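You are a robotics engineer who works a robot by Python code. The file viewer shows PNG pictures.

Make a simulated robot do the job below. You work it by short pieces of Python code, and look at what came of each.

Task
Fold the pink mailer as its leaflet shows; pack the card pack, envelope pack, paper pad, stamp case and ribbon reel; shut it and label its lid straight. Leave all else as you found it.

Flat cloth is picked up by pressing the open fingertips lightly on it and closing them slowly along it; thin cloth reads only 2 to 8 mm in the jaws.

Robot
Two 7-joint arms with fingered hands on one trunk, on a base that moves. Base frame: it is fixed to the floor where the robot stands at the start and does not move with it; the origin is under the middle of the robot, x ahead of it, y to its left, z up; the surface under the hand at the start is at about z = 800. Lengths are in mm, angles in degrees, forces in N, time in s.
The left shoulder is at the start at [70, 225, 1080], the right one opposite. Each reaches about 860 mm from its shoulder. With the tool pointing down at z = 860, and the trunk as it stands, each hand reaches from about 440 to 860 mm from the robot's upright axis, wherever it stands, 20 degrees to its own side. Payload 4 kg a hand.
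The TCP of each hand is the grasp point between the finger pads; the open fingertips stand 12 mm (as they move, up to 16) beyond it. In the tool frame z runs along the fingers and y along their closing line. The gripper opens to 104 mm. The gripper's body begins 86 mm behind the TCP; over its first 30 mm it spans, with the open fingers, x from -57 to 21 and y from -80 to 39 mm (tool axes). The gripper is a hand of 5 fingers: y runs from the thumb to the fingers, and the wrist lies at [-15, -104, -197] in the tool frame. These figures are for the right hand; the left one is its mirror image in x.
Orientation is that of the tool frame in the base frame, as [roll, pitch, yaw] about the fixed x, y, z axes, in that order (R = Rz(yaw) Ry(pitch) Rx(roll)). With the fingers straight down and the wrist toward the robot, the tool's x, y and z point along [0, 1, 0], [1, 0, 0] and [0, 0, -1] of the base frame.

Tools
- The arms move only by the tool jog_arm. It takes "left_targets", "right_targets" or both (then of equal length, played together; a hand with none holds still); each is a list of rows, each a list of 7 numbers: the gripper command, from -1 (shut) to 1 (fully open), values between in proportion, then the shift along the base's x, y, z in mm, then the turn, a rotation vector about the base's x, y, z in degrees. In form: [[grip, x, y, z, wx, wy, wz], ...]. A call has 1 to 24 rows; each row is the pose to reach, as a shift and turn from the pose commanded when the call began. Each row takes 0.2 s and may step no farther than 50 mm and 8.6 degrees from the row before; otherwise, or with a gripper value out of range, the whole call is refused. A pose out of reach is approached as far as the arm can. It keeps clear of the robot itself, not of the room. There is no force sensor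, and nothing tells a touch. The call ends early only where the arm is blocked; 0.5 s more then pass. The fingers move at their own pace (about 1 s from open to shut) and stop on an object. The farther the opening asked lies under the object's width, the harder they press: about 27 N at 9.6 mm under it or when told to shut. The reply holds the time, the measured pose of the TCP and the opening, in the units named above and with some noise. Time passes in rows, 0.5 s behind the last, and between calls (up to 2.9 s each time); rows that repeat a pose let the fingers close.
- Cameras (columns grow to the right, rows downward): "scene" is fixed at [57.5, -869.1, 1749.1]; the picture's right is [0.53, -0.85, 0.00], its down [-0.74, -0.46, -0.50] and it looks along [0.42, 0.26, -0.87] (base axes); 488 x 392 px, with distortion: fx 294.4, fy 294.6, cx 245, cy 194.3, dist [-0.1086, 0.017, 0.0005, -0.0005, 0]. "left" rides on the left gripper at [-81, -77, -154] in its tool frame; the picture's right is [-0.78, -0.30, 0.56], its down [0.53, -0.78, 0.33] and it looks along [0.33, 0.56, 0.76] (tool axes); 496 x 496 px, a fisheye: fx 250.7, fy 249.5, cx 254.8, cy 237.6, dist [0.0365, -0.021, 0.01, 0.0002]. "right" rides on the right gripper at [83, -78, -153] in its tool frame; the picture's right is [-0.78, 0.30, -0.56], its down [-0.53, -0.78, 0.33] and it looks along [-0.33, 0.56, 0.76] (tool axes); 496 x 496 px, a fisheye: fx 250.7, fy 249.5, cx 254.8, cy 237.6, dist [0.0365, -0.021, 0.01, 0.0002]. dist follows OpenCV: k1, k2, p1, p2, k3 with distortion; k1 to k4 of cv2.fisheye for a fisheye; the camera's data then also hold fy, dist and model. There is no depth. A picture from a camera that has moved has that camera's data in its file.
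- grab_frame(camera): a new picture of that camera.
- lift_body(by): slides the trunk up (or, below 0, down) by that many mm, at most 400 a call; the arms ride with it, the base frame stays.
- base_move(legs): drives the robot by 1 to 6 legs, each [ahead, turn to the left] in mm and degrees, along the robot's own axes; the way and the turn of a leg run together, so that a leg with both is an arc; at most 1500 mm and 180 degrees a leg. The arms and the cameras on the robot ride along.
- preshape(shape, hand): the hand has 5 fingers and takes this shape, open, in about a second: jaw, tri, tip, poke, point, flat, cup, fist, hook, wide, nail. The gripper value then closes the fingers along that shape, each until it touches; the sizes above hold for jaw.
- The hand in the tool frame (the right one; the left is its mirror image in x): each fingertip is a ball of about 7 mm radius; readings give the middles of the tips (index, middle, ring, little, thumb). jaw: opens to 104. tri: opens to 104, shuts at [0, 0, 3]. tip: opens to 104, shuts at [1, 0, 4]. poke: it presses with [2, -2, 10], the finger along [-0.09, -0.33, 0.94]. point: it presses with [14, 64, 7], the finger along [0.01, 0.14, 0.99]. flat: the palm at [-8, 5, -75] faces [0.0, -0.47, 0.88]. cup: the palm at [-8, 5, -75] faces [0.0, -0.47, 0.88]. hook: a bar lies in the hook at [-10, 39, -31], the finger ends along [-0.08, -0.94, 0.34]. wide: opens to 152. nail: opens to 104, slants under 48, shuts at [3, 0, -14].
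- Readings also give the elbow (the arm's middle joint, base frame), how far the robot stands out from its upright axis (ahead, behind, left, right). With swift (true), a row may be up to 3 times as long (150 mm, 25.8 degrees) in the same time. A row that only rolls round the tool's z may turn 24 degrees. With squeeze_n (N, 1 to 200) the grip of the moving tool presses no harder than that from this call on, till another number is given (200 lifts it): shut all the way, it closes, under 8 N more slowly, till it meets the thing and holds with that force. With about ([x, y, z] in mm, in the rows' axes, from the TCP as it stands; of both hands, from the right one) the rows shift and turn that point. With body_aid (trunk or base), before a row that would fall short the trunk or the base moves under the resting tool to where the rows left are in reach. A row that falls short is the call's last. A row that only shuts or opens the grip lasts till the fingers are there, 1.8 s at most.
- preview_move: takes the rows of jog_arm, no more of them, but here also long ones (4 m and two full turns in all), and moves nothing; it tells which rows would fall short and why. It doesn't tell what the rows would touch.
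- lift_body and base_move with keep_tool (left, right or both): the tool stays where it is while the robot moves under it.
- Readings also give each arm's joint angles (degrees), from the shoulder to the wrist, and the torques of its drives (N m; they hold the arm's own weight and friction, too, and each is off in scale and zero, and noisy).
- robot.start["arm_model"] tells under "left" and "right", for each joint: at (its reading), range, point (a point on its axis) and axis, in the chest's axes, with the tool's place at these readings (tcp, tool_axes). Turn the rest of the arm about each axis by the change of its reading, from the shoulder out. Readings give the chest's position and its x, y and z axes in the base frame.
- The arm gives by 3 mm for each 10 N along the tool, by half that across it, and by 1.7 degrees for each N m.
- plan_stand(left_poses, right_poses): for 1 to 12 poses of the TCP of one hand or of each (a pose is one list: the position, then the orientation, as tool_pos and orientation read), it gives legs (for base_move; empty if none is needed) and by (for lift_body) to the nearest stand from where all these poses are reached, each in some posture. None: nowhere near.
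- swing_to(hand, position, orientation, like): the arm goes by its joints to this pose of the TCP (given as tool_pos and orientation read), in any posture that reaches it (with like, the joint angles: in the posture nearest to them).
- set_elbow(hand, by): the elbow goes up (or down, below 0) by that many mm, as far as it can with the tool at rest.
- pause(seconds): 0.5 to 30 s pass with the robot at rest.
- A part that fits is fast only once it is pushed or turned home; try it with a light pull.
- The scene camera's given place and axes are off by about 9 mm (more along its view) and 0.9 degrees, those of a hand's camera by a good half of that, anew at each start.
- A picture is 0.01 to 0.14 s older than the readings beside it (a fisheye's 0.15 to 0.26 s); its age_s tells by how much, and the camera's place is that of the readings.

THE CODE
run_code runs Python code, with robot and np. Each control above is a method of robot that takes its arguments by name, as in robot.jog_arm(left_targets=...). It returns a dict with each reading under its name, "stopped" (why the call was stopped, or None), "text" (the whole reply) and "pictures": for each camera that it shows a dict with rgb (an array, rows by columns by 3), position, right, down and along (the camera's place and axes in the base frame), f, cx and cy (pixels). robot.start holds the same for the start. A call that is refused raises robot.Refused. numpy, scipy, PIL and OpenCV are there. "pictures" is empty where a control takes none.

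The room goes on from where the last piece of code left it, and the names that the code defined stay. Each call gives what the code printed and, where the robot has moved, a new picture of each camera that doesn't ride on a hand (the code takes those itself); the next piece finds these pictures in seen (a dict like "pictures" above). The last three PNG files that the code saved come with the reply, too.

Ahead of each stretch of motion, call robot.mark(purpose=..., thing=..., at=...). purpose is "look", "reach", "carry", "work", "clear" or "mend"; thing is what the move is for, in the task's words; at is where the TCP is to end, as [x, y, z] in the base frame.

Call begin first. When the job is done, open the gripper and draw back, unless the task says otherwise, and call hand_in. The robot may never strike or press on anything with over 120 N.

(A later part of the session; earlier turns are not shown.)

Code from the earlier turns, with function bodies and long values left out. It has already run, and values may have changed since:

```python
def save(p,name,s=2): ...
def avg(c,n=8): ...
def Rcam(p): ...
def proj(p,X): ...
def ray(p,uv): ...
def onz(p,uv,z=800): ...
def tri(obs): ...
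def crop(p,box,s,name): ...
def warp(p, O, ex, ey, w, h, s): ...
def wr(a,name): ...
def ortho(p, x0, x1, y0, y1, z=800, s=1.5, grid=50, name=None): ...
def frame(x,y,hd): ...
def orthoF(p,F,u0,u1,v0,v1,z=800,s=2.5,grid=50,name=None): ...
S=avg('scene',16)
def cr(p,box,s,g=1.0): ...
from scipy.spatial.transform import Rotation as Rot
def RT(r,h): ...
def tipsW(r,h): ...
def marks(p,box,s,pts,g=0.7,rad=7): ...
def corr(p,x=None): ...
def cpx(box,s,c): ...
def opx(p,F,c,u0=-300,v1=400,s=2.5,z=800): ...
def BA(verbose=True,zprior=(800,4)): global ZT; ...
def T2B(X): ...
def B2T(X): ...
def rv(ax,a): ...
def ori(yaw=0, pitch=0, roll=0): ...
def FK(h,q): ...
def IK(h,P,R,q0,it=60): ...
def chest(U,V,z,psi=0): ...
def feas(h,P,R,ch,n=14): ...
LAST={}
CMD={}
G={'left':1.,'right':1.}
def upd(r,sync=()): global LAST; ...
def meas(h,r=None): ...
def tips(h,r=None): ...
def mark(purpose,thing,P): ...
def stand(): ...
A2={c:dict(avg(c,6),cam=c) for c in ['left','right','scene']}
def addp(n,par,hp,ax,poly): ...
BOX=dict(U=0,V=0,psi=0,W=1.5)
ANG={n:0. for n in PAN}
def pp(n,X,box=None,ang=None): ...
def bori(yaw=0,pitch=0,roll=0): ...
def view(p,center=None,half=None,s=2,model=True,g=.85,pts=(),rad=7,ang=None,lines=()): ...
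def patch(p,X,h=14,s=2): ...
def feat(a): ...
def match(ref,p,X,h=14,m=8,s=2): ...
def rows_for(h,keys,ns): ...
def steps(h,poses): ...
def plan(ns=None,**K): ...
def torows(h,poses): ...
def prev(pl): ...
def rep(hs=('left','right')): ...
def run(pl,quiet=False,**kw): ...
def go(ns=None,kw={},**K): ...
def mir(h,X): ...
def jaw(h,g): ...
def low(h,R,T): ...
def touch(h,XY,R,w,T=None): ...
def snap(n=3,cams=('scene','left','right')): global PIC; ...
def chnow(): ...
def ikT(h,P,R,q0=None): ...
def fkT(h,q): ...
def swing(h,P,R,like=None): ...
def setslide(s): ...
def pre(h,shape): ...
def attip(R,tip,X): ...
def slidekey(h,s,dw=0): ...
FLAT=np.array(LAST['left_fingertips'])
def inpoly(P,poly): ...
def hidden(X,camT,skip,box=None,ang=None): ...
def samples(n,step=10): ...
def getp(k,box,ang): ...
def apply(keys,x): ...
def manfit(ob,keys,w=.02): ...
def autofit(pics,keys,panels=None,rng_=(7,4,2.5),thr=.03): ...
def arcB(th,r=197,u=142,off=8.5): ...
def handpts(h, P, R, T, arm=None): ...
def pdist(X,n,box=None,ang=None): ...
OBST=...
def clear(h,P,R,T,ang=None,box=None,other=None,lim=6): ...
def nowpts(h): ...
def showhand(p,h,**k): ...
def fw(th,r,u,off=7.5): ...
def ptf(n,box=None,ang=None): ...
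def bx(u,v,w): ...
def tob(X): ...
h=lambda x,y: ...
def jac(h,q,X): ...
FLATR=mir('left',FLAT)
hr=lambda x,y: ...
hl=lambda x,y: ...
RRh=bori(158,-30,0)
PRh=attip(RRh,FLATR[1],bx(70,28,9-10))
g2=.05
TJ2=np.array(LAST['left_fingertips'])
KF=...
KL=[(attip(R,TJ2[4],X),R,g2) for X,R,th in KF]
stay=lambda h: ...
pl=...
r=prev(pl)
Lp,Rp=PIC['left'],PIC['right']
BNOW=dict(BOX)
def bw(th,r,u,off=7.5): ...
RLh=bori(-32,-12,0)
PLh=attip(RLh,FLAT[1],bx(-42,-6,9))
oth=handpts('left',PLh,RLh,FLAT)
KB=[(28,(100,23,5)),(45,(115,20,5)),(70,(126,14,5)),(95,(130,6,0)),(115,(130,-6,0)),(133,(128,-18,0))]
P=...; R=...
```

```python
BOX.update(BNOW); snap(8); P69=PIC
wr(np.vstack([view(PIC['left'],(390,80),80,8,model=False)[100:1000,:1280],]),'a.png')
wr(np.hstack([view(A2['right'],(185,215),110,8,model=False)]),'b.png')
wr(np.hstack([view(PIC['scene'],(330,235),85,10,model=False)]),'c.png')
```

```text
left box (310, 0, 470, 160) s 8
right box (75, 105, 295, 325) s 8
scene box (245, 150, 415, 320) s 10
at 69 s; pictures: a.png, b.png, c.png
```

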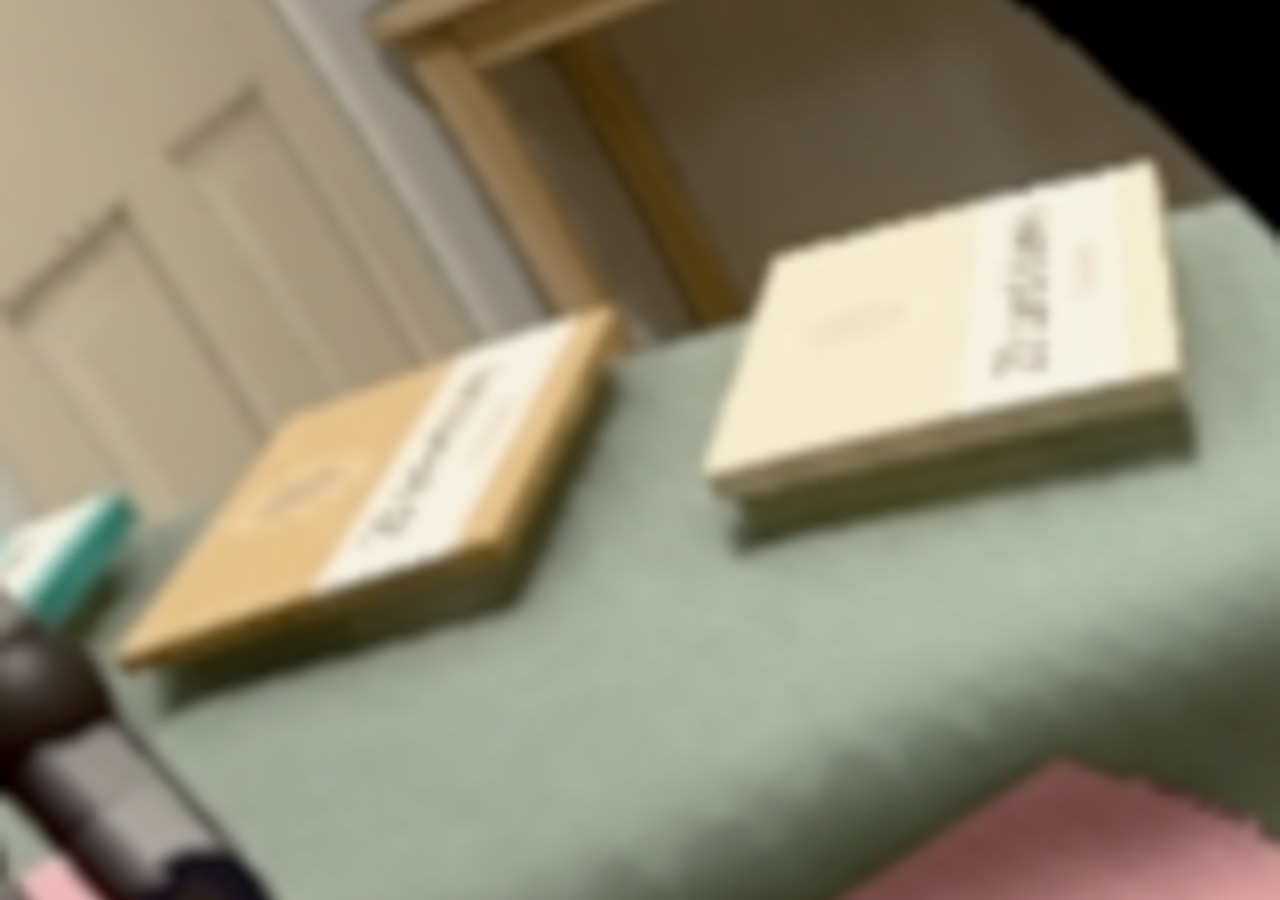

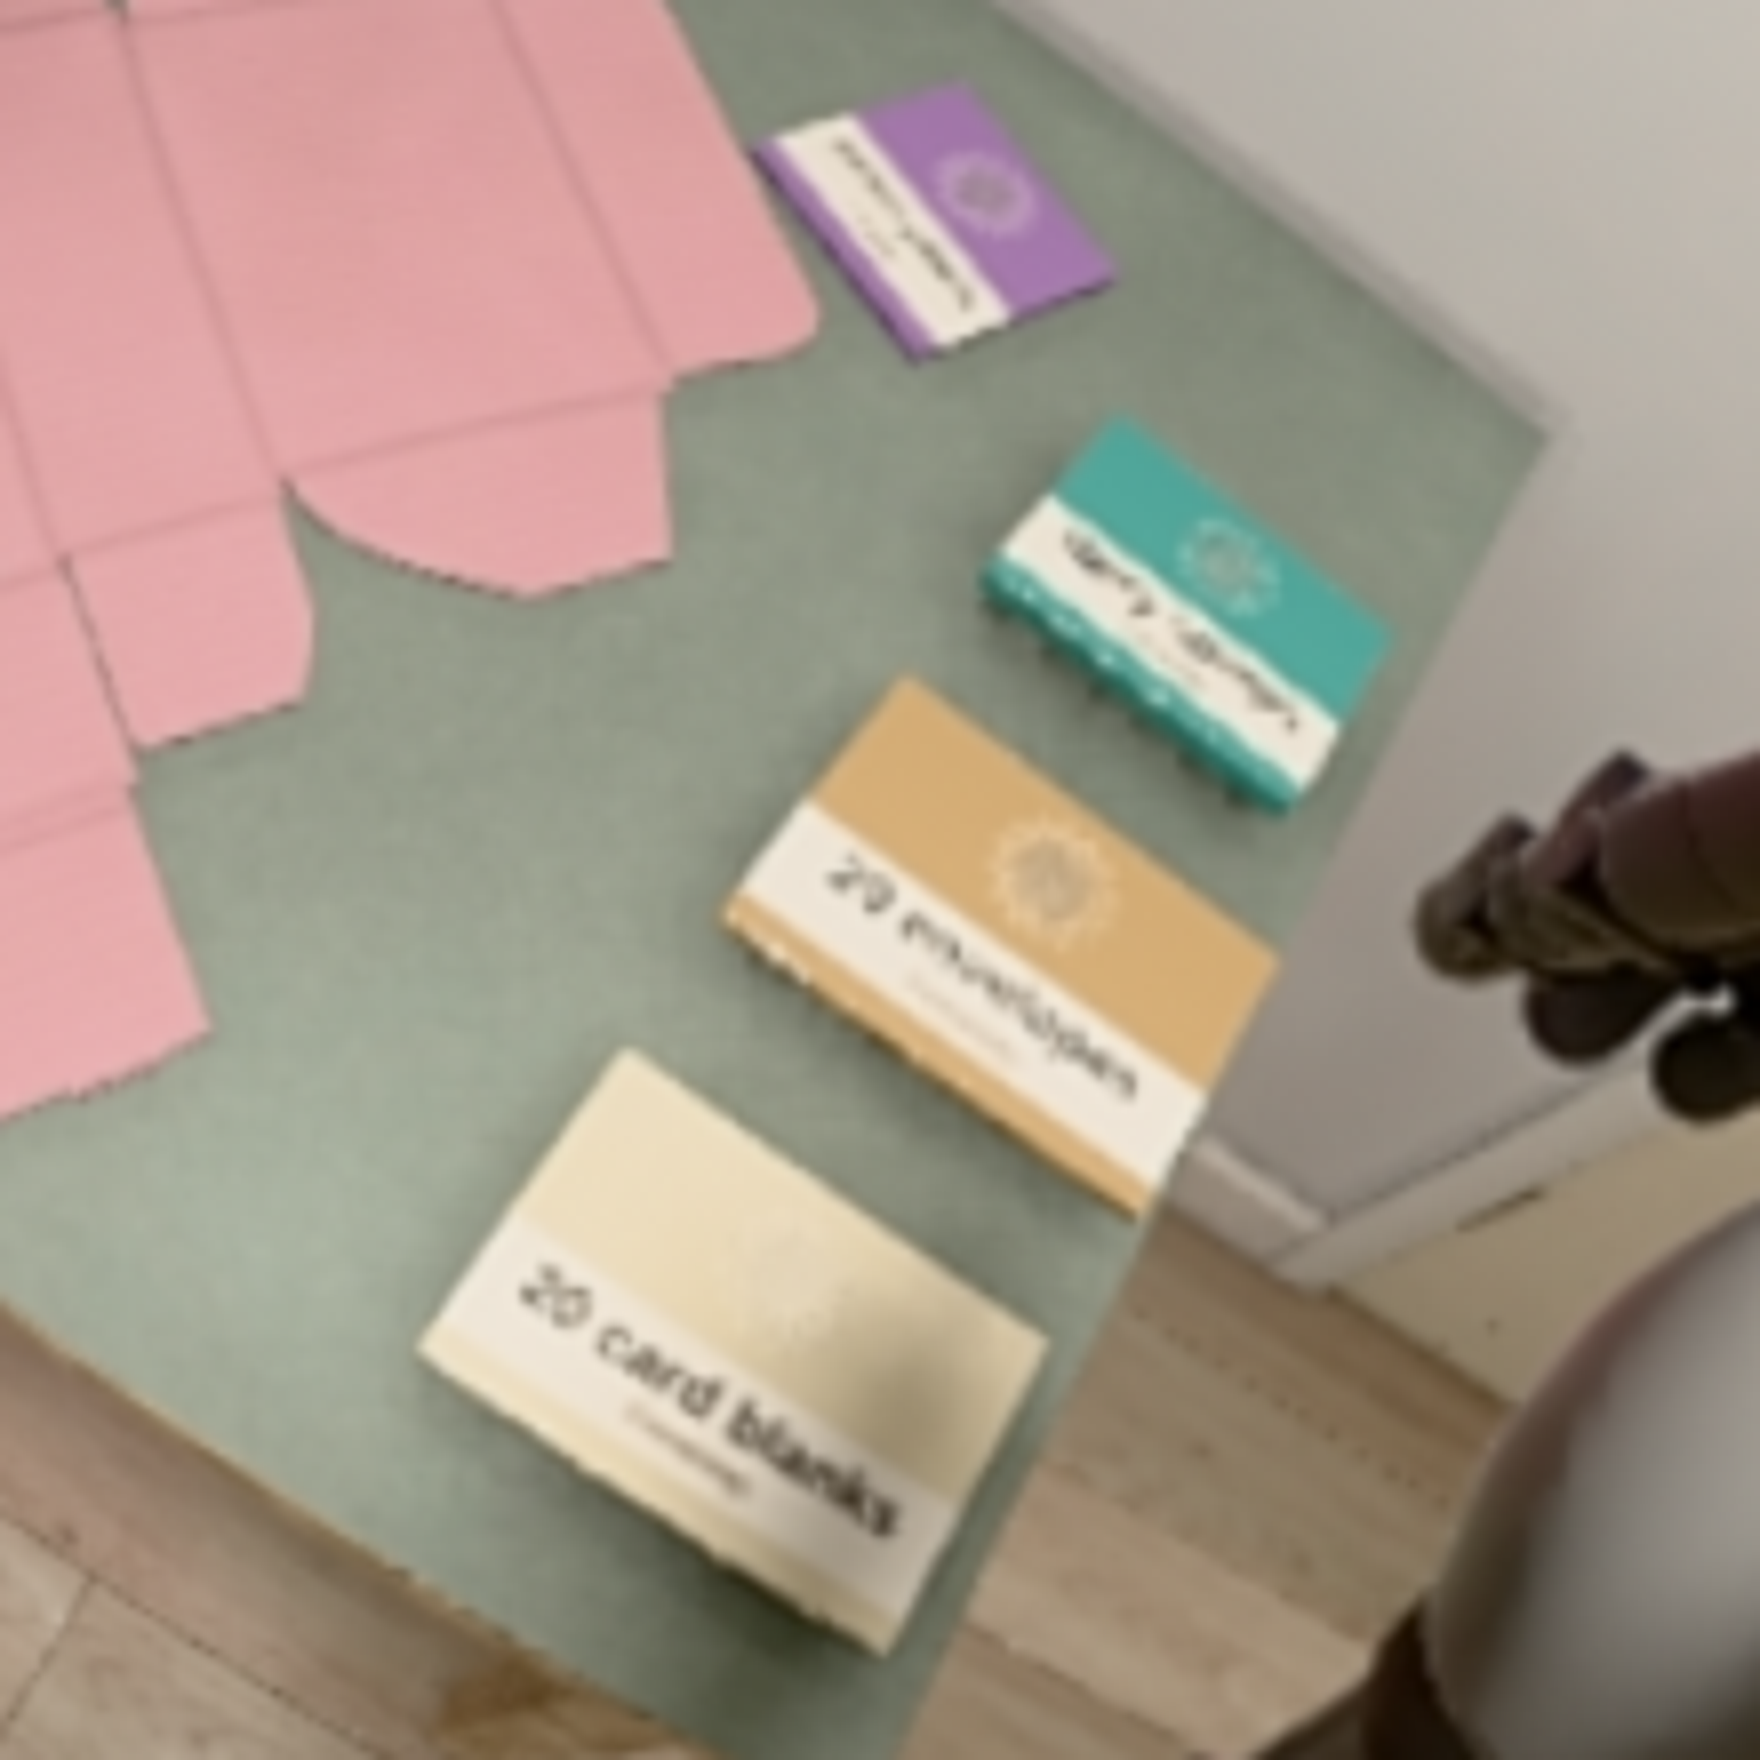

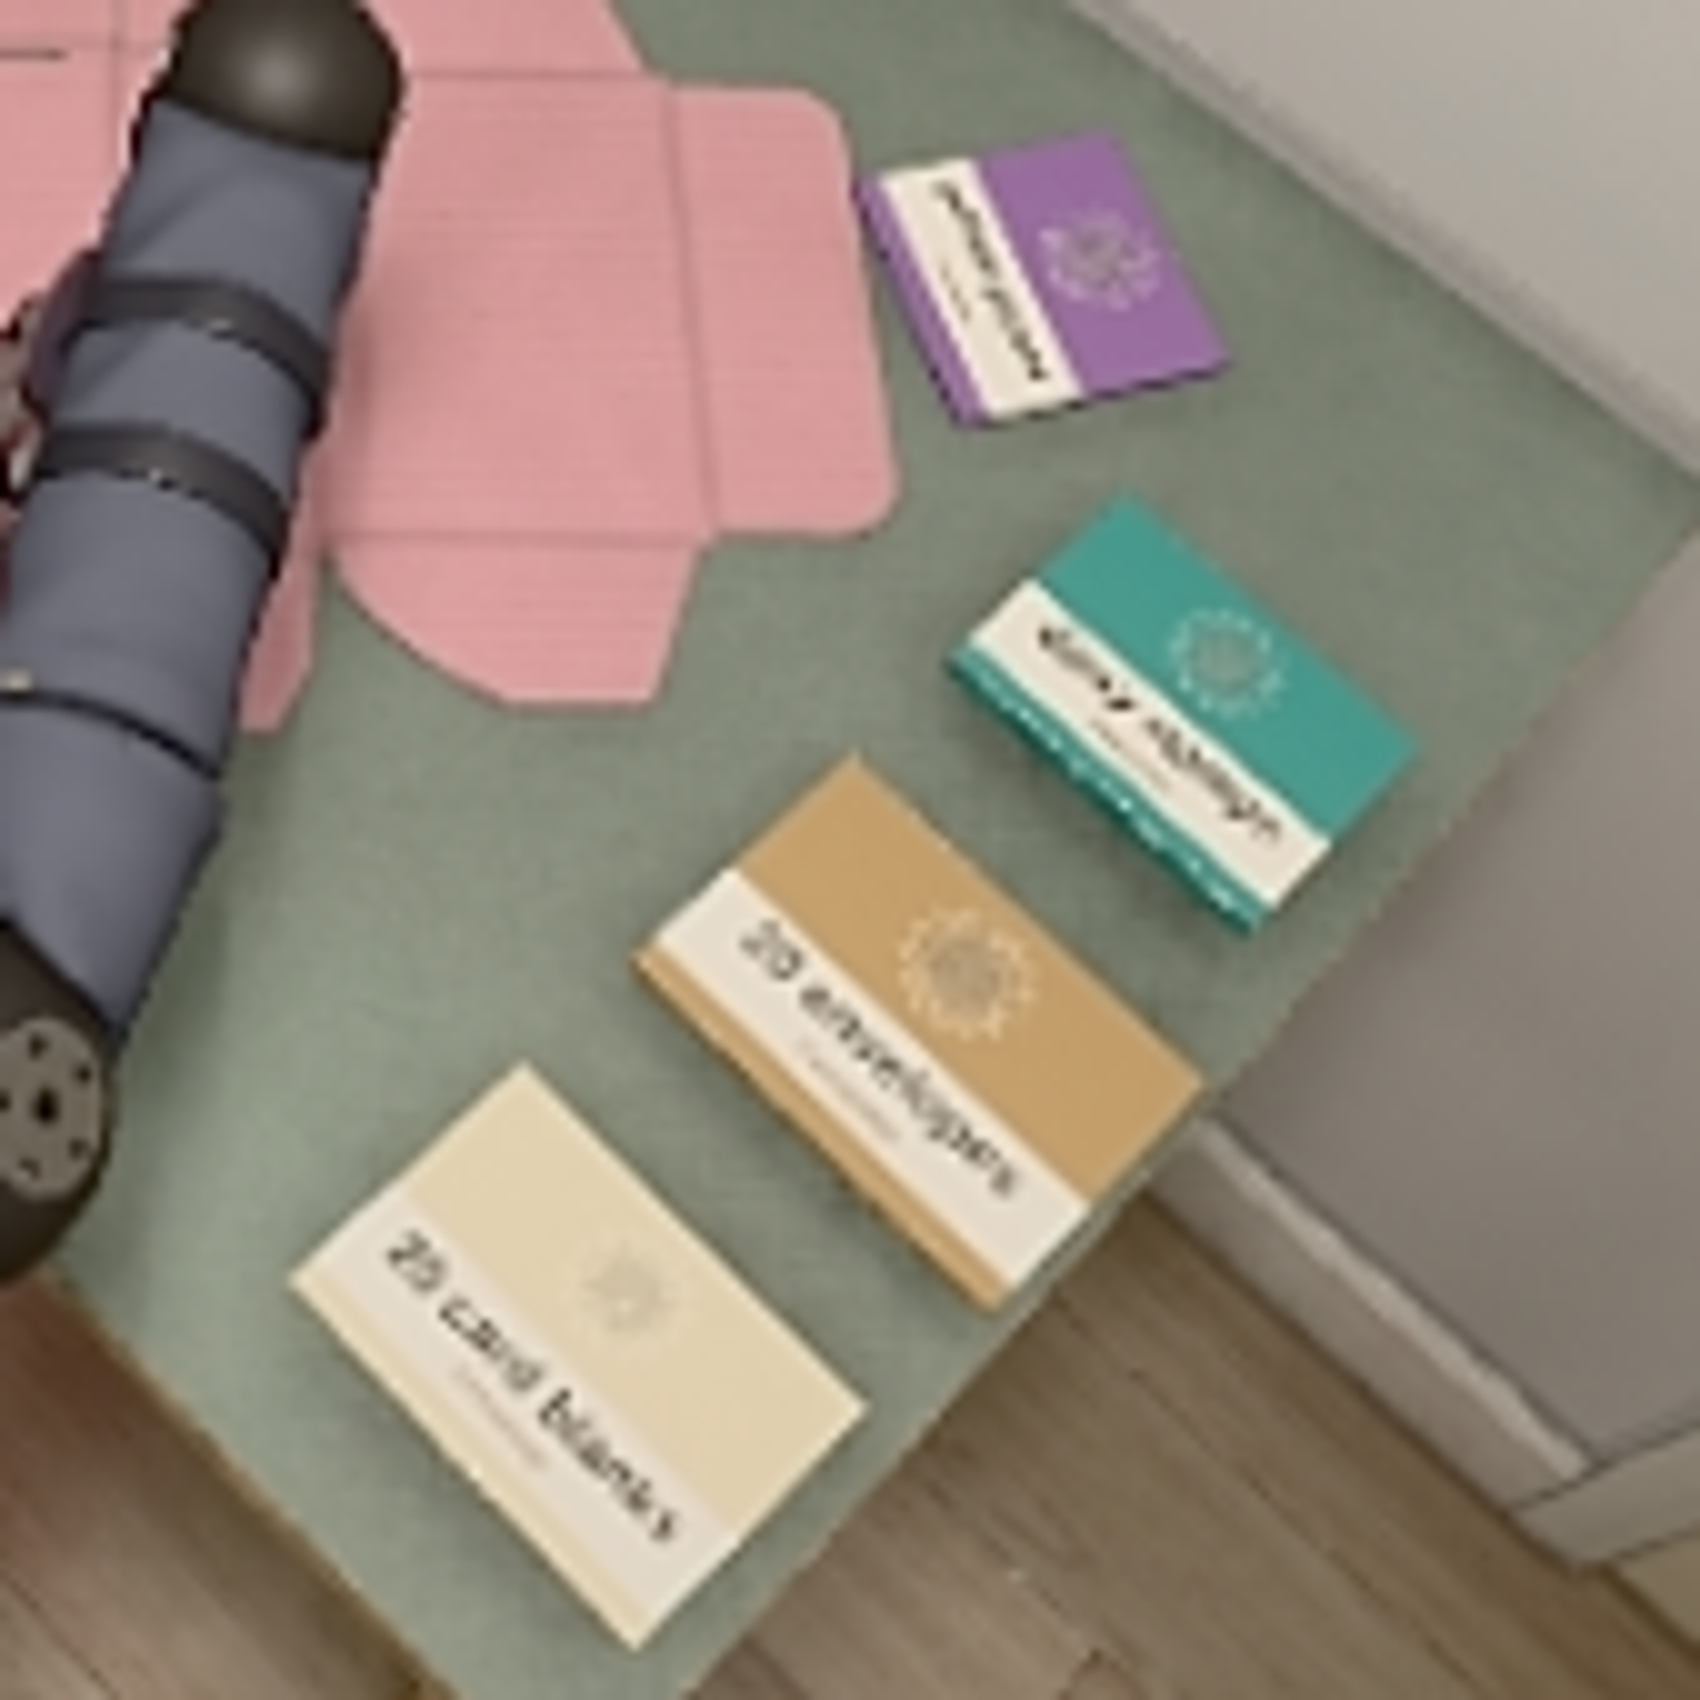

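```python
def triT(ob):
    X,e=tri([(corr(p),uv) for p,uv in ob]); return B2T(X),np.round(e,1)
Ls,Ss,Ra=P69['left'],P69['scene'],A2['right']
fl=lambda x,y:cpx((310,0),8,(x,y+100)); fr=lambda x,y:cpx((75,105),8,(x,y)); fs=lambda x,y:cpx((245,150),10,(x,y))
IT={}
for n,o in dict(cFL=[(Ls,fl(1180,368)),(Ra,fr(417,1346)),(Ss,fs(290,1278))],cBL=[(Ls,fl(703,472)),(Ra,fr(625,1046)),(Ss,fs(523,1060))],cBR=[(Ls,fl(775,257)),(Ra,fr(1048,1335)),(Ss,fs(869,1407))],cFR=[(Ls,fl(1153,160)),(Ra,fr(884,1645)),(Ss,fs(637,1650))],
 eFL=[(Ls,fl(492,540)),(Ra,fr(721,910)),(Ss,fs(633,958))],eBL=[(Ls,fl(118,657)),(Ra,fr(905,674)),(Ss,fs(853,753))],eBR=[(Ls,fl(290,415)),(Ra,fr(1280,963)),(Ss,fs(1203,1081))],eFR=[(Ls,fl(615,306)),(Ra,fr(1143,1212)),(Ss,fs(995,1305))],
 sFR=[(Ls,fl(122,490)),(Ra,fr(1290,800)),(Ss,fs(1255,925))]).items():
    IT[n]=triT(o); print(n,*IT[n])
def hgt(p,uv,X):
    q=corr(p); ws=np.arange(-5,60,.1); e=[np.linalg.norm(proj(q,T2B([X[0],X[1],w]))-uv) for w in ws]; return ws[np.argmin(e)].round(1),np.min(e).round(1)
print(hgt(Ls,fl(1183,400),IT['cFL'][0]),hgt(Ls,fl(715,500),IT['cBL'][0]),hgt(Ls,fl(503,562),IT['eFL'][0]),hgt(Ls,fl(136,515),IT['sFR'][0]))
```

```text
cFL [722.7  49.2  16.4] [0.5 0.4 0.7]
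cBL [725.4 155.   16.9] [0.8 0.4 0.4]
cBR [875.4 150.9  18.3] [0.8 1.1 1.5]
cFR [872.9  44.6  17.9] [0.3 1.7 1.7]
eFL [726.3 209.   15. ] [0.8 0.3 1. ]
eBL [730.1 319.4  15.8] [0.2 0.6 0.5]
eBR [887.2 313.3  17.4] [2.  1.5 0.6]
eFR [884.2 203.7  16.9] [0.6 0.2 0.4]
sFR [864.9 369.1  21.2] [1.  1.7 2. ]
(np.float64(10.2), np.float64(1.2)) (np.float64(10.5), np.float64(0.6)) (np.float64(9.5), np.float64(0.4)) (np.float64(12.6), np.float64(0.5))
at 69 s; pictures: none, as the robot has not moved
```

```python
OBST.update(card=([722,44,0],[876,155,18]),env=([726,203,0],[888,320,18]),stamp=([735,368,0],[870,475,22]))
BST=dict(BOX,U=378,V=150,psi=-40)
BOX.update(BST)
RB0=bori(100,20,4); PB0=attip(RB0,FLATR[0],bw(25,55,96))
fwd=RB0@[0,1,0]; fwd[2]=0; fwd/=np.linalg.norm(fwd)
PBs=PB0-fwd*125+[0,0,22]
# lifted state
H=145; a_=25.5
BL_=dict(BST,rx=-a_,W=H-74*np.sin(np.radians(a_))); c=bx(0,-74+74*np.cos(np.radians(a_)),0); BL_.update(U=c[0],V=c[1]); AL=dict(ANG,F=68,B=6,lid=3)
print(pp('tuck',(0,363),BL_,AL),clear('right',PB0,RB0,FLATR,AL,BL_),clear('right',PBs,RB0,FLATR,AL,BL_),clear('right',PBs,RB0,FLATR,ANG,BNOW))
def wallpose(box,ang,r=42,u=0,dp=0):
    R,t=ptf('F',box,ang); X=pp('F',(u,-74-r),box,ang); z=R@[0,1,0]; y=R@[0,0,1]; Rt=np.array([np.cross(y,z),y,z]).T; return X,rv(Rt[:,0],-dp)@Rt
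Pg,Rg=wallpose(BNOW,dict(ANG,F=71)); Pl,Rl=wallpose(BL_,AL)
print(Pg,Rg@[0,0,1],CMD['left'],Pl,Rl@[0,0,1])
BOX.update(BNOW)
P,R=CMD['right']
pl=plan([2,3,6],left=[(CMD['left'][0]*.4+Pg*.6,Rg,-.2),(Pg,Rg,-1),(Pg,Rg,-1)],right=[(P+[2,0,20],R,1),(P+[60,-10,75],bori(145,-20),1),(PBs,RB0,1)])
print([clear('right',p,r_,FLATR) for p,r_,g_ in pl['right']][1:])
r=prev(pl); assert 'short' not in r['text']
mark('reach','pink mailer',Pg); run(pl); print(LAST['left_fingertips'])
snap()
wr(np.hstack([view(PIC['left'],s=2),view(PIC['right'],s=2)]),'a.png')
```

```text
[593.6 407.   -4.5] {'wR:palm': -13.1, 'wR:f0': 4.6, 'wR:f3': -10.7, 'wR:f2': -7.7, 'wR:f1': -1.6} {} {}
[299.7 155.4  40.7] [ 0.2  0.2 -0.9] (array([308.1, 170.2,  61.2]), array([[-0.7,  0.7,  0.2],
       [ 0.7,  0.7,  0.2],
       [ 0. ,  0.3, -0.9]])) [332.1  95.3 186.9] [-0. -0. -1.]
[{}, {}, {}, {}, {}, {}, {}, {}, {}, {}, {}, {}, {}]
14 rows: every row is in reach
left fingertips at the last pose, as now bent (base frame): [[518.0, -478.0, 848.0], [533.0, -470.0, 848.0], [545.0, -460.0, 852.0], [558.0, -451.0, 864.0], [489.0, -419.0, 827.0]]
right fingertips at the last pose, as now bent (base frame): [[387.0, -769.0, 839.0], [411.0, -775.0, 841.0], [420.0, -798.0, 836.0], [418.0, -832.0, 838.0], [334.0, -781.0, 848.0]]
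left P [299.7 156.1  41.2] err [0.  0.7 0.5] [ 0.1  0.  -0. ] gap 0.1 q [ 24.  34. -46.  98.  46. -36.  -6.] tq [8.44, 3.25, 4.04, 7.06, -0.07, 0.83, -0.35] elb [ -19. -195.  196.]
right P [716.1  93.4 -17.9] err [-1.1  1.9 -0.5] [-0.1  0.  -0.1] gap 0.0 q [  6.  36.   3.  72.  93. -74. -84.] tq [8.7, 10.29, 3.46, 5.12, 1.1, -0.09, 0.02] elb [ 801. -260.  187.]
[[-7.0, 1.7, 4.6], [12.6, 2.2, 2.7], [28.7, 1.5, 0.8], [42.6, 1.1, -12.2], [-0.7, -10.2, 2.3]]
left box (0, 0, 496, 496) s 2
right box (0, 0, 496, 496) s 2
at 73 s; pictures: scene, a.png
```

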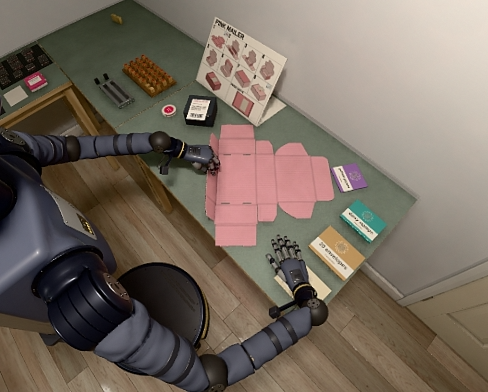

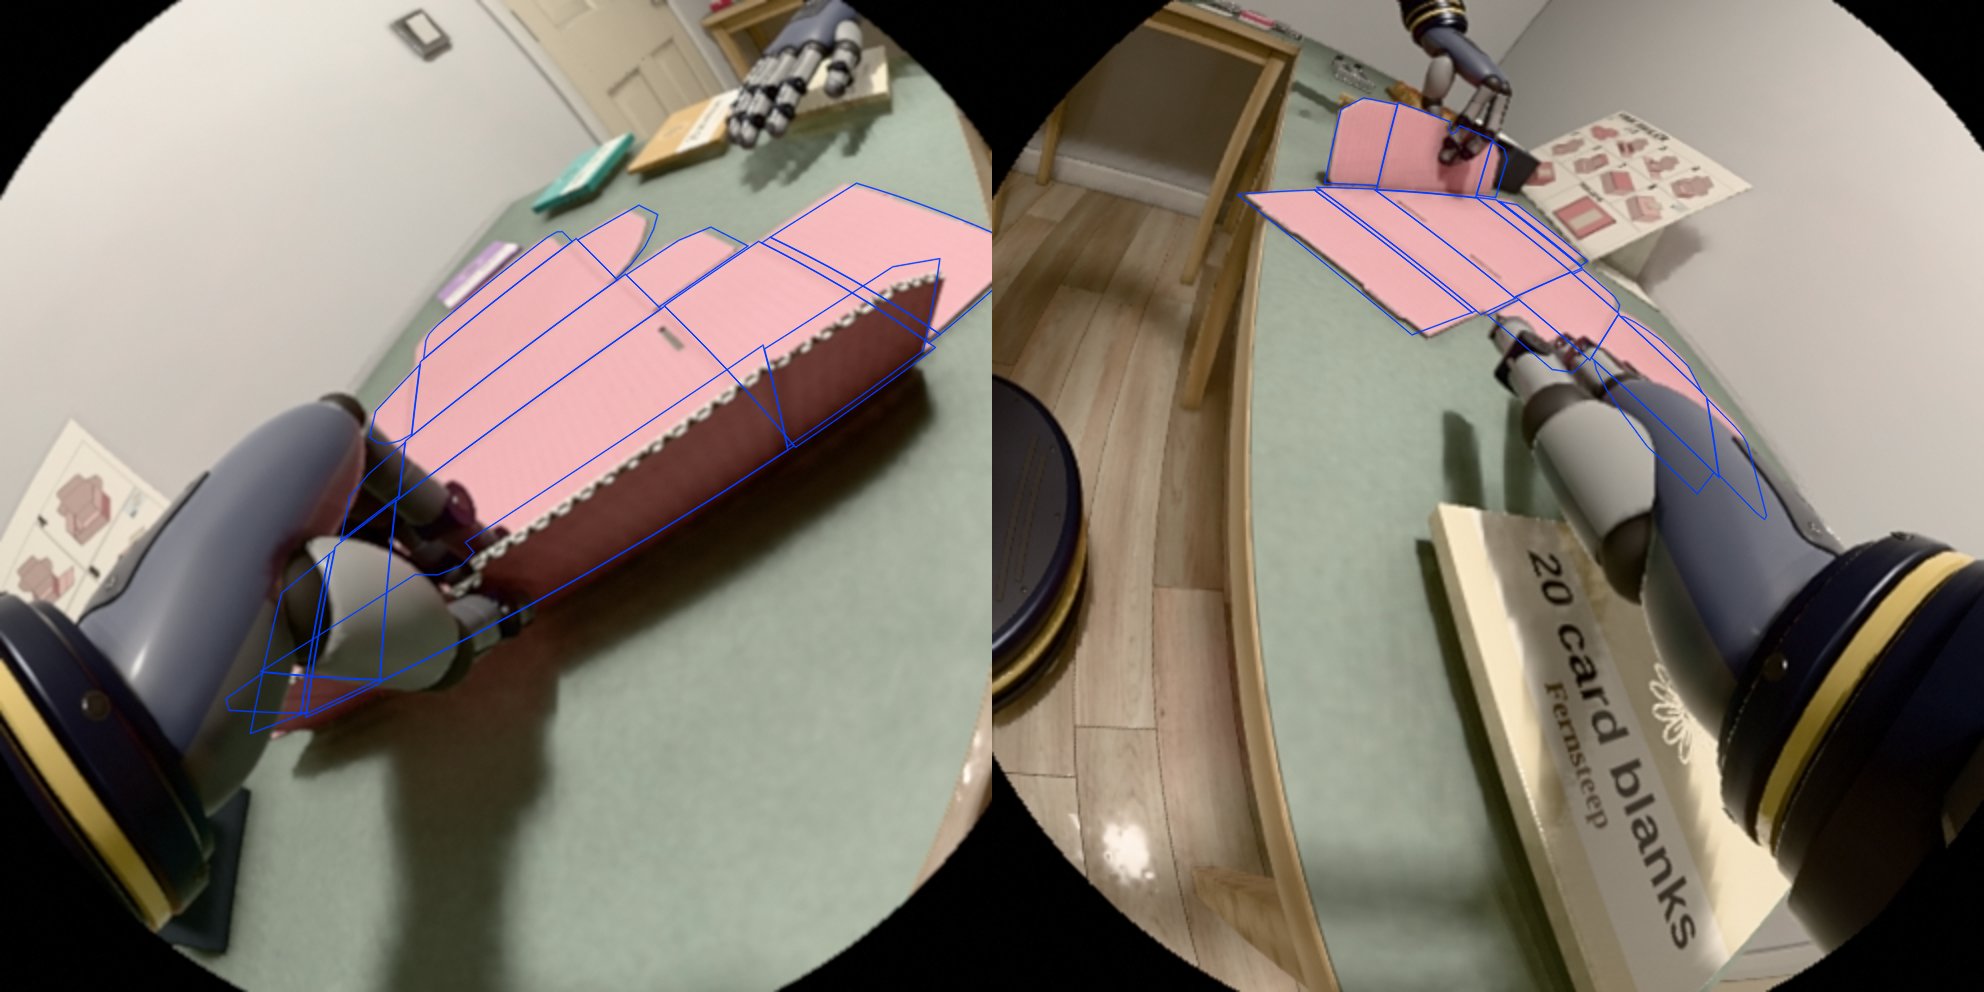

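```python
autofit([PIC[c] for c in('scene','left','right')],['U','V','psi','F'])
def lifted(H,bst):
    from scipy.optimize import brentq
    s=lambda d:np.sin(np.radians(d))
    a=brentq(lambda a:148*s(a)+75*s(a-6)+144.5*s(a-9)+70*s(a-10)-H,0,60)
    b=dict(bst,rx=-a,W=H-74*s(a)); c=rv([0,0,1],bst['psi'])@[0,-74+74*np.cos(np.radians(a)),0]; b.update(U=bst['U']+c[0],V=bst['V']+c[1]); return b
BL_=lifted(195,BST); Pl,Rl=wallpose(BL_,AL)
mid=dict(BST,U=376,V=185,psi=-42.5); Pm,Rm=wallpose(lifted(60,mid),AL)
mark('carry','pink mailer',Pl)
pl=plan([5,7],left=[(Pm,Rm,-1),(Pl,Rl,-1)]); r=prev(pl); assert 'short' not in r['text']
run(pl); BOX.update(BL_); ANG.update(AL); snap()
autofit([PIC[c] for c in('scene','left','right')],['U','V','psi','W','rx','ry','F','B','lid','tuck'],rng_=(12,9,6,4,2.5))
wr(np.hstack([view(PIC['left'],s=2),view(PIC['right'],s=2)]),'a.png'); wr(view(PIC['scene'],(260,185),100,5),'b.png')
```

```text
{'U': 356.5, 'V': 219.0, 'psi': -42.8, 'F': 68.2} bias [0.2 0.5 0.1] 478 med 0.24
12 rows: every row is in reach
left fingertips at the last pose, as now bent (base frame): [[438.0, -470.0, 1032.0], [453.0, -460.0, 1033.0], [466.0, -451.0, 1035.0], [480.0, -445.0, 1048.0], [436.0, -457.0, 1035.0]]
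left P [333.3  97.8 236.8] err [-1.9 -1.2  0.5] [ 0.1  0.3 -0.3] gap 0.1 q [  53.   20.  -45.  111.   50. -102.   21.] tq [13.48, -1.66, 4.74, 4.69, -0.24, 0.59, -0.42] elb [ 51. -63. 269.]
right P [716.2  93.5 -17.9] err [-1.   2.  -0.5] [-0.1  0.  -0.1] gap 0.0 q [  6.  36.   3.  72.  93. -74. -84.] tq [8.32, 9.57, 3.56, 5.15, 1.1, -0.1, 0.0] elb [ 801. -260.  187.]
{'U': 359.6, 'V': 147.4, 'psi': -32.5, 'W': 159.9, 'rx': -27.5, 'ry': 1.8, 'F': 68.9, 'B': 1.1, 'lid': 2.0, 'tuck': -0.3} bias [0.2 0.2 0.6] 657 med 0.39
left box (0, 0, 496, 496) s 2
right box (0, 0, 496, 496) s 2
scene box (160, 85, 360, 285) s 5
at 76 s; pictures: scene, a.png, b.png
```

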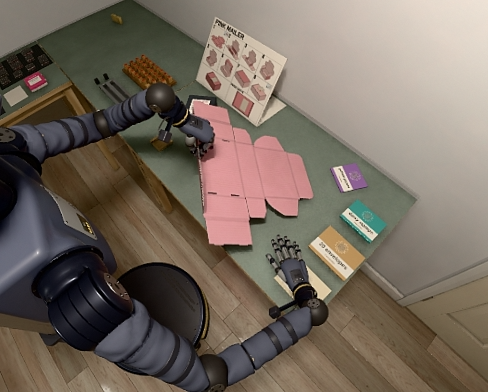

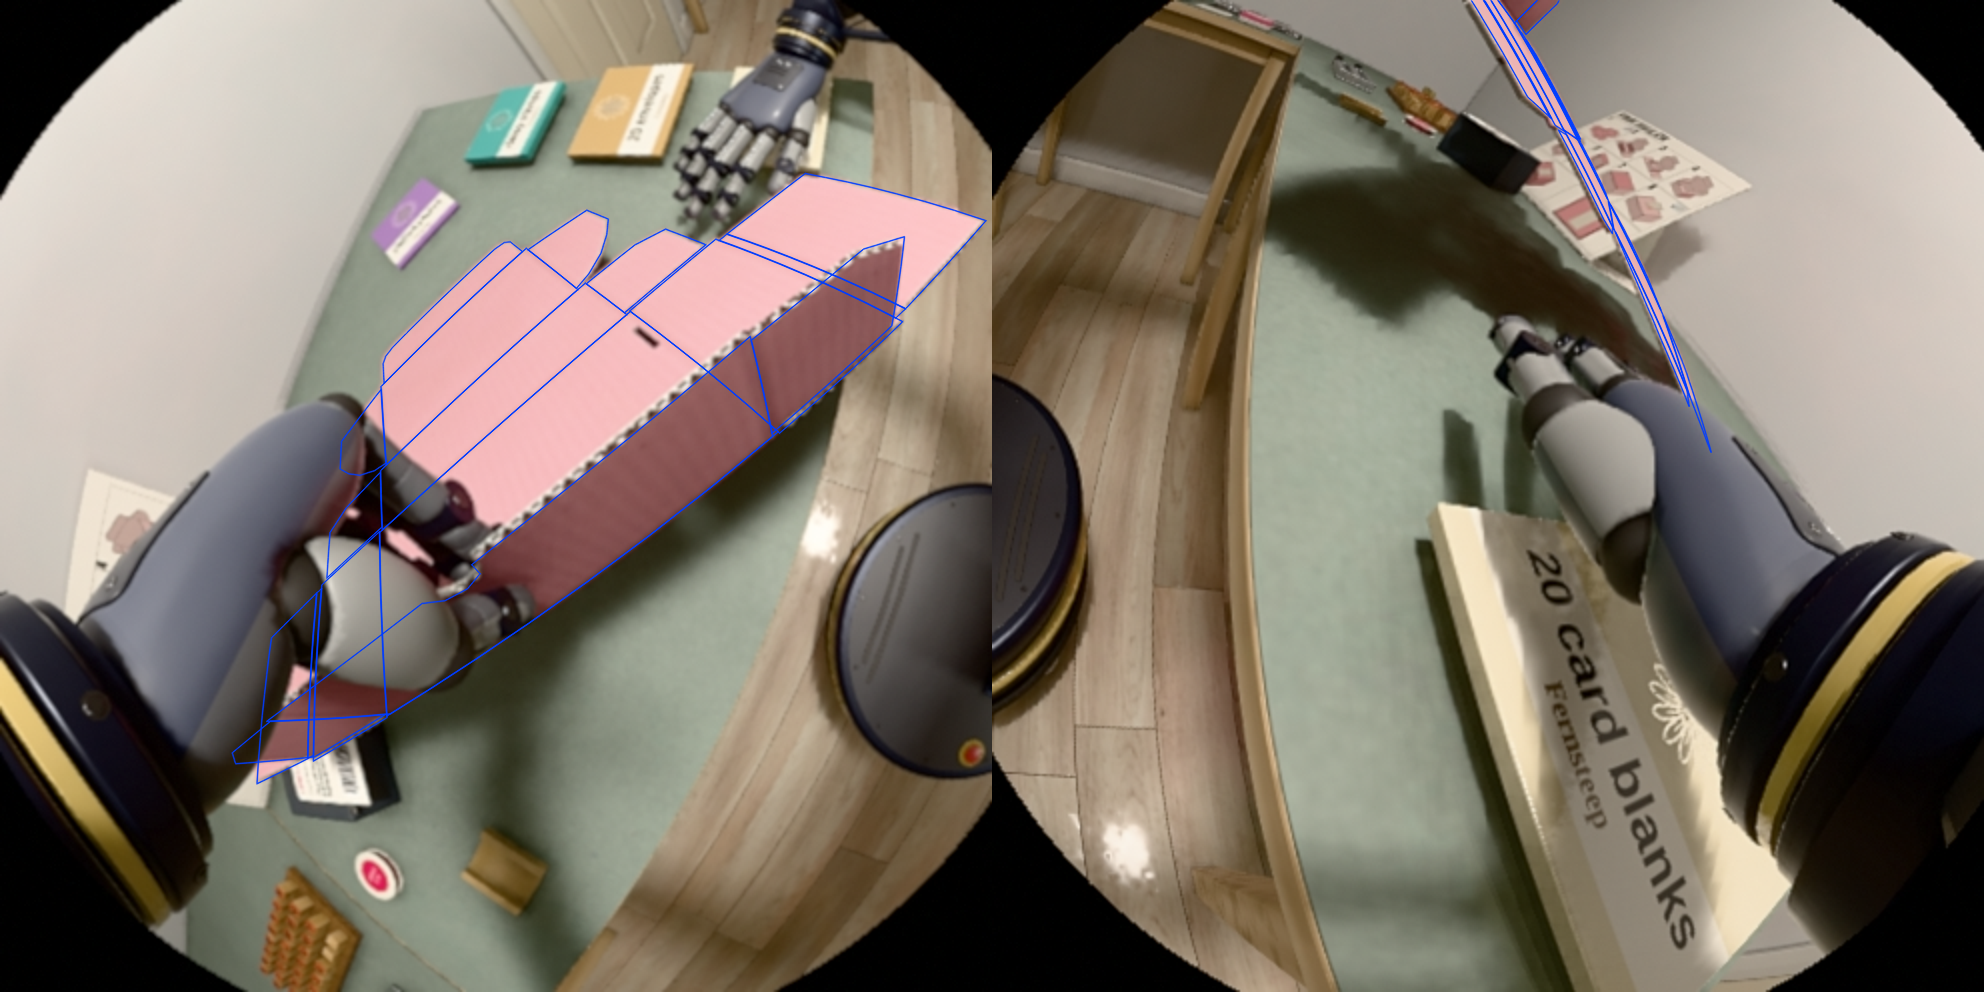

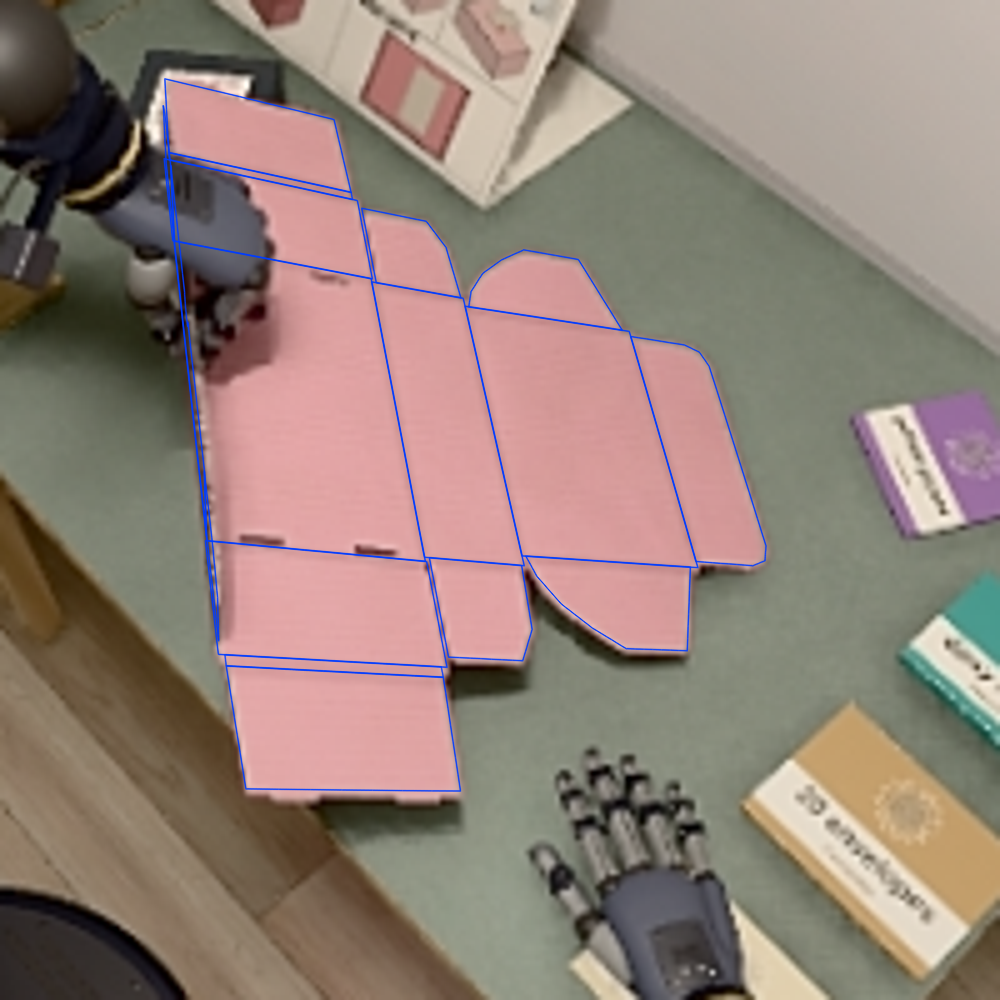

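```python
BLn=dict(BOX); ALn=dict(ANG)
BST=dict(U=360,V=138,psi=-33.5,W=1.,rx=0.,ry=0.)
BOX.update(BST)
RB0=bori(96,20,4); PB0=attip(RB0,FLATR[0],bw(25,54,94))
pl=plan([6],right=[(PB0,RB0,1)])
print([clear('right',p,r_,FLATR,ALn,BLn) for p,r_,g_ in pl['right']])
# left: keep the grip's offset on the wall
Pw_,Rw_=wallpose(BLn,ALn); Pn,Rn=CMD['left']; offR=Rw_.T@Rn; offP=Rw_.T@(Pn-Pw_); print(offP,np.degrees(Rot.from_matrix(offR).as_rotvec()))
def carry(box,ang): P,R=wallpose(box,ang); return P+R@offP,R@offR,-1
def tilt(bst,a,H):
    b=dict(bst,rx=-a,W=H-74*np.sin(np.radians(a))); c=rv([0,0,1],bst['psi'])@[0,-74+74*np.cos(np.radians(a)),0]; b.update(U=bst['U']+c[0],V=bst['V']+c[1]); return b
A0=dict(ANG,F=69,B=1,lid=1,tuck=0)
K1=carry(tilt(dict(BST,V=143),9,70),A0); K2=carry(tilt(BST,-7,2.5),dict(A0,F=71))
print(K1[0],K2[0],clear('right',PB0,RB0,FLATR,A0,tilt(BST,-7,2.5)))
P,R=CMD['right']
pl=plan([3,4,6,6],right=[(P*.45+PB0*.55+[0,-6,0],RB0,1)]+[(PB0,RB0,1)]*3,left=[stay('left')]*2+[K1,K2])
r=prev(pl); assert 'short' not in r['text']
mark('carry','pink mailer',K2[0]); run(pl)
BOX.update(tilt(BST,-7,2)); ANG.update(A0); snap()
autofit([PIC[c] for c in('scene','left','right')],['U','V','psi','W','rx','ry','F','B','lid'],rng_=(12,9,6,4,2.5))
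wr(np.hstack([view(PIC['left'],s=2),view(PIC['right'],s=2)]),'a.png'); wr(view(PIC['scene'],(260,185),100,5),'b.png')
```

```text
[{}, {}, {}, {}, {}, {}]
[-4.   6.9 -1.5] [ 3.6 -0.6  6.9]
[321.3  77.2 114. ] [315.4  63.4  44.6] {'B:f0': -6.8, 'B:f1': -2.9, 'lid:f2': 3.5, 'lid:f1': -1.2, 'eBR:palm': -0.6, 'eBR:f0': -8.8, 'eBR:th': -7.0, 'eBR:f1': -2.4, 'wR:palm': -3.2, 'wR:f3': -8.8, 'wR:f2': -8.4, 'wR:f1': -4.5}
19 rows: every row is in reach
left fingertips at the last pose, as now bent (base frame): [[410.0, -444.0, 842.0], [424.0, -434.0, 843.0], [435.0, -422.0, 846.0], [446.0, -411.0, 858.0], [408.0, -432.0, 839.0]]
right fingertips at the last pose, as now bent (base frame): [[487.0, -657.0, 816.0], [511.0, -664.0, 814.0], [522.0, -685.0, 814.0], [521.0, -719.0, 816.0], [435.0, -673.0, 826.0]]
left P [314.1  61.2  44.7] err [-1.3 -2.2  0.1] [-0.1  0.1  0.1] gap 0.1 q [  8.  37. -44. 117.  16. -37.  15.] tq [5.66, 3.01, 2.45, 7.98, -0.13, 0.98, -0.31] elb [ -31. -271.  182.]
right P [585.3 162.3 -38.9] err [ 0.3 -0.8  0.9] [-0.1 -0.  -0.2] gap 0.0 q [ 18.  23.  -9.  66.  82. -66. -79.] tq [11.43, 5.05, 2.84, 6.0, 1.2, -0.01, -0.06] elb [ 732. -194.  168.]
{'U': 361.0, 'V': 135.2, 'psi': -31.7, 'W': 17.3, 'rx': 7.7, 'ry': -1.5, 'F': 74.4, 'B': 0.8, 'lid': 1.0} bias [ 0.  -0.2  0.9] 410 med 0.24
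left box (0, 0, 496, 496) s 2
right box (0, 0, 496, 496) s 2
scene box (160, 85, 360, 285) s 5
at 81 s; pictures: scene, a.png, b.png
```

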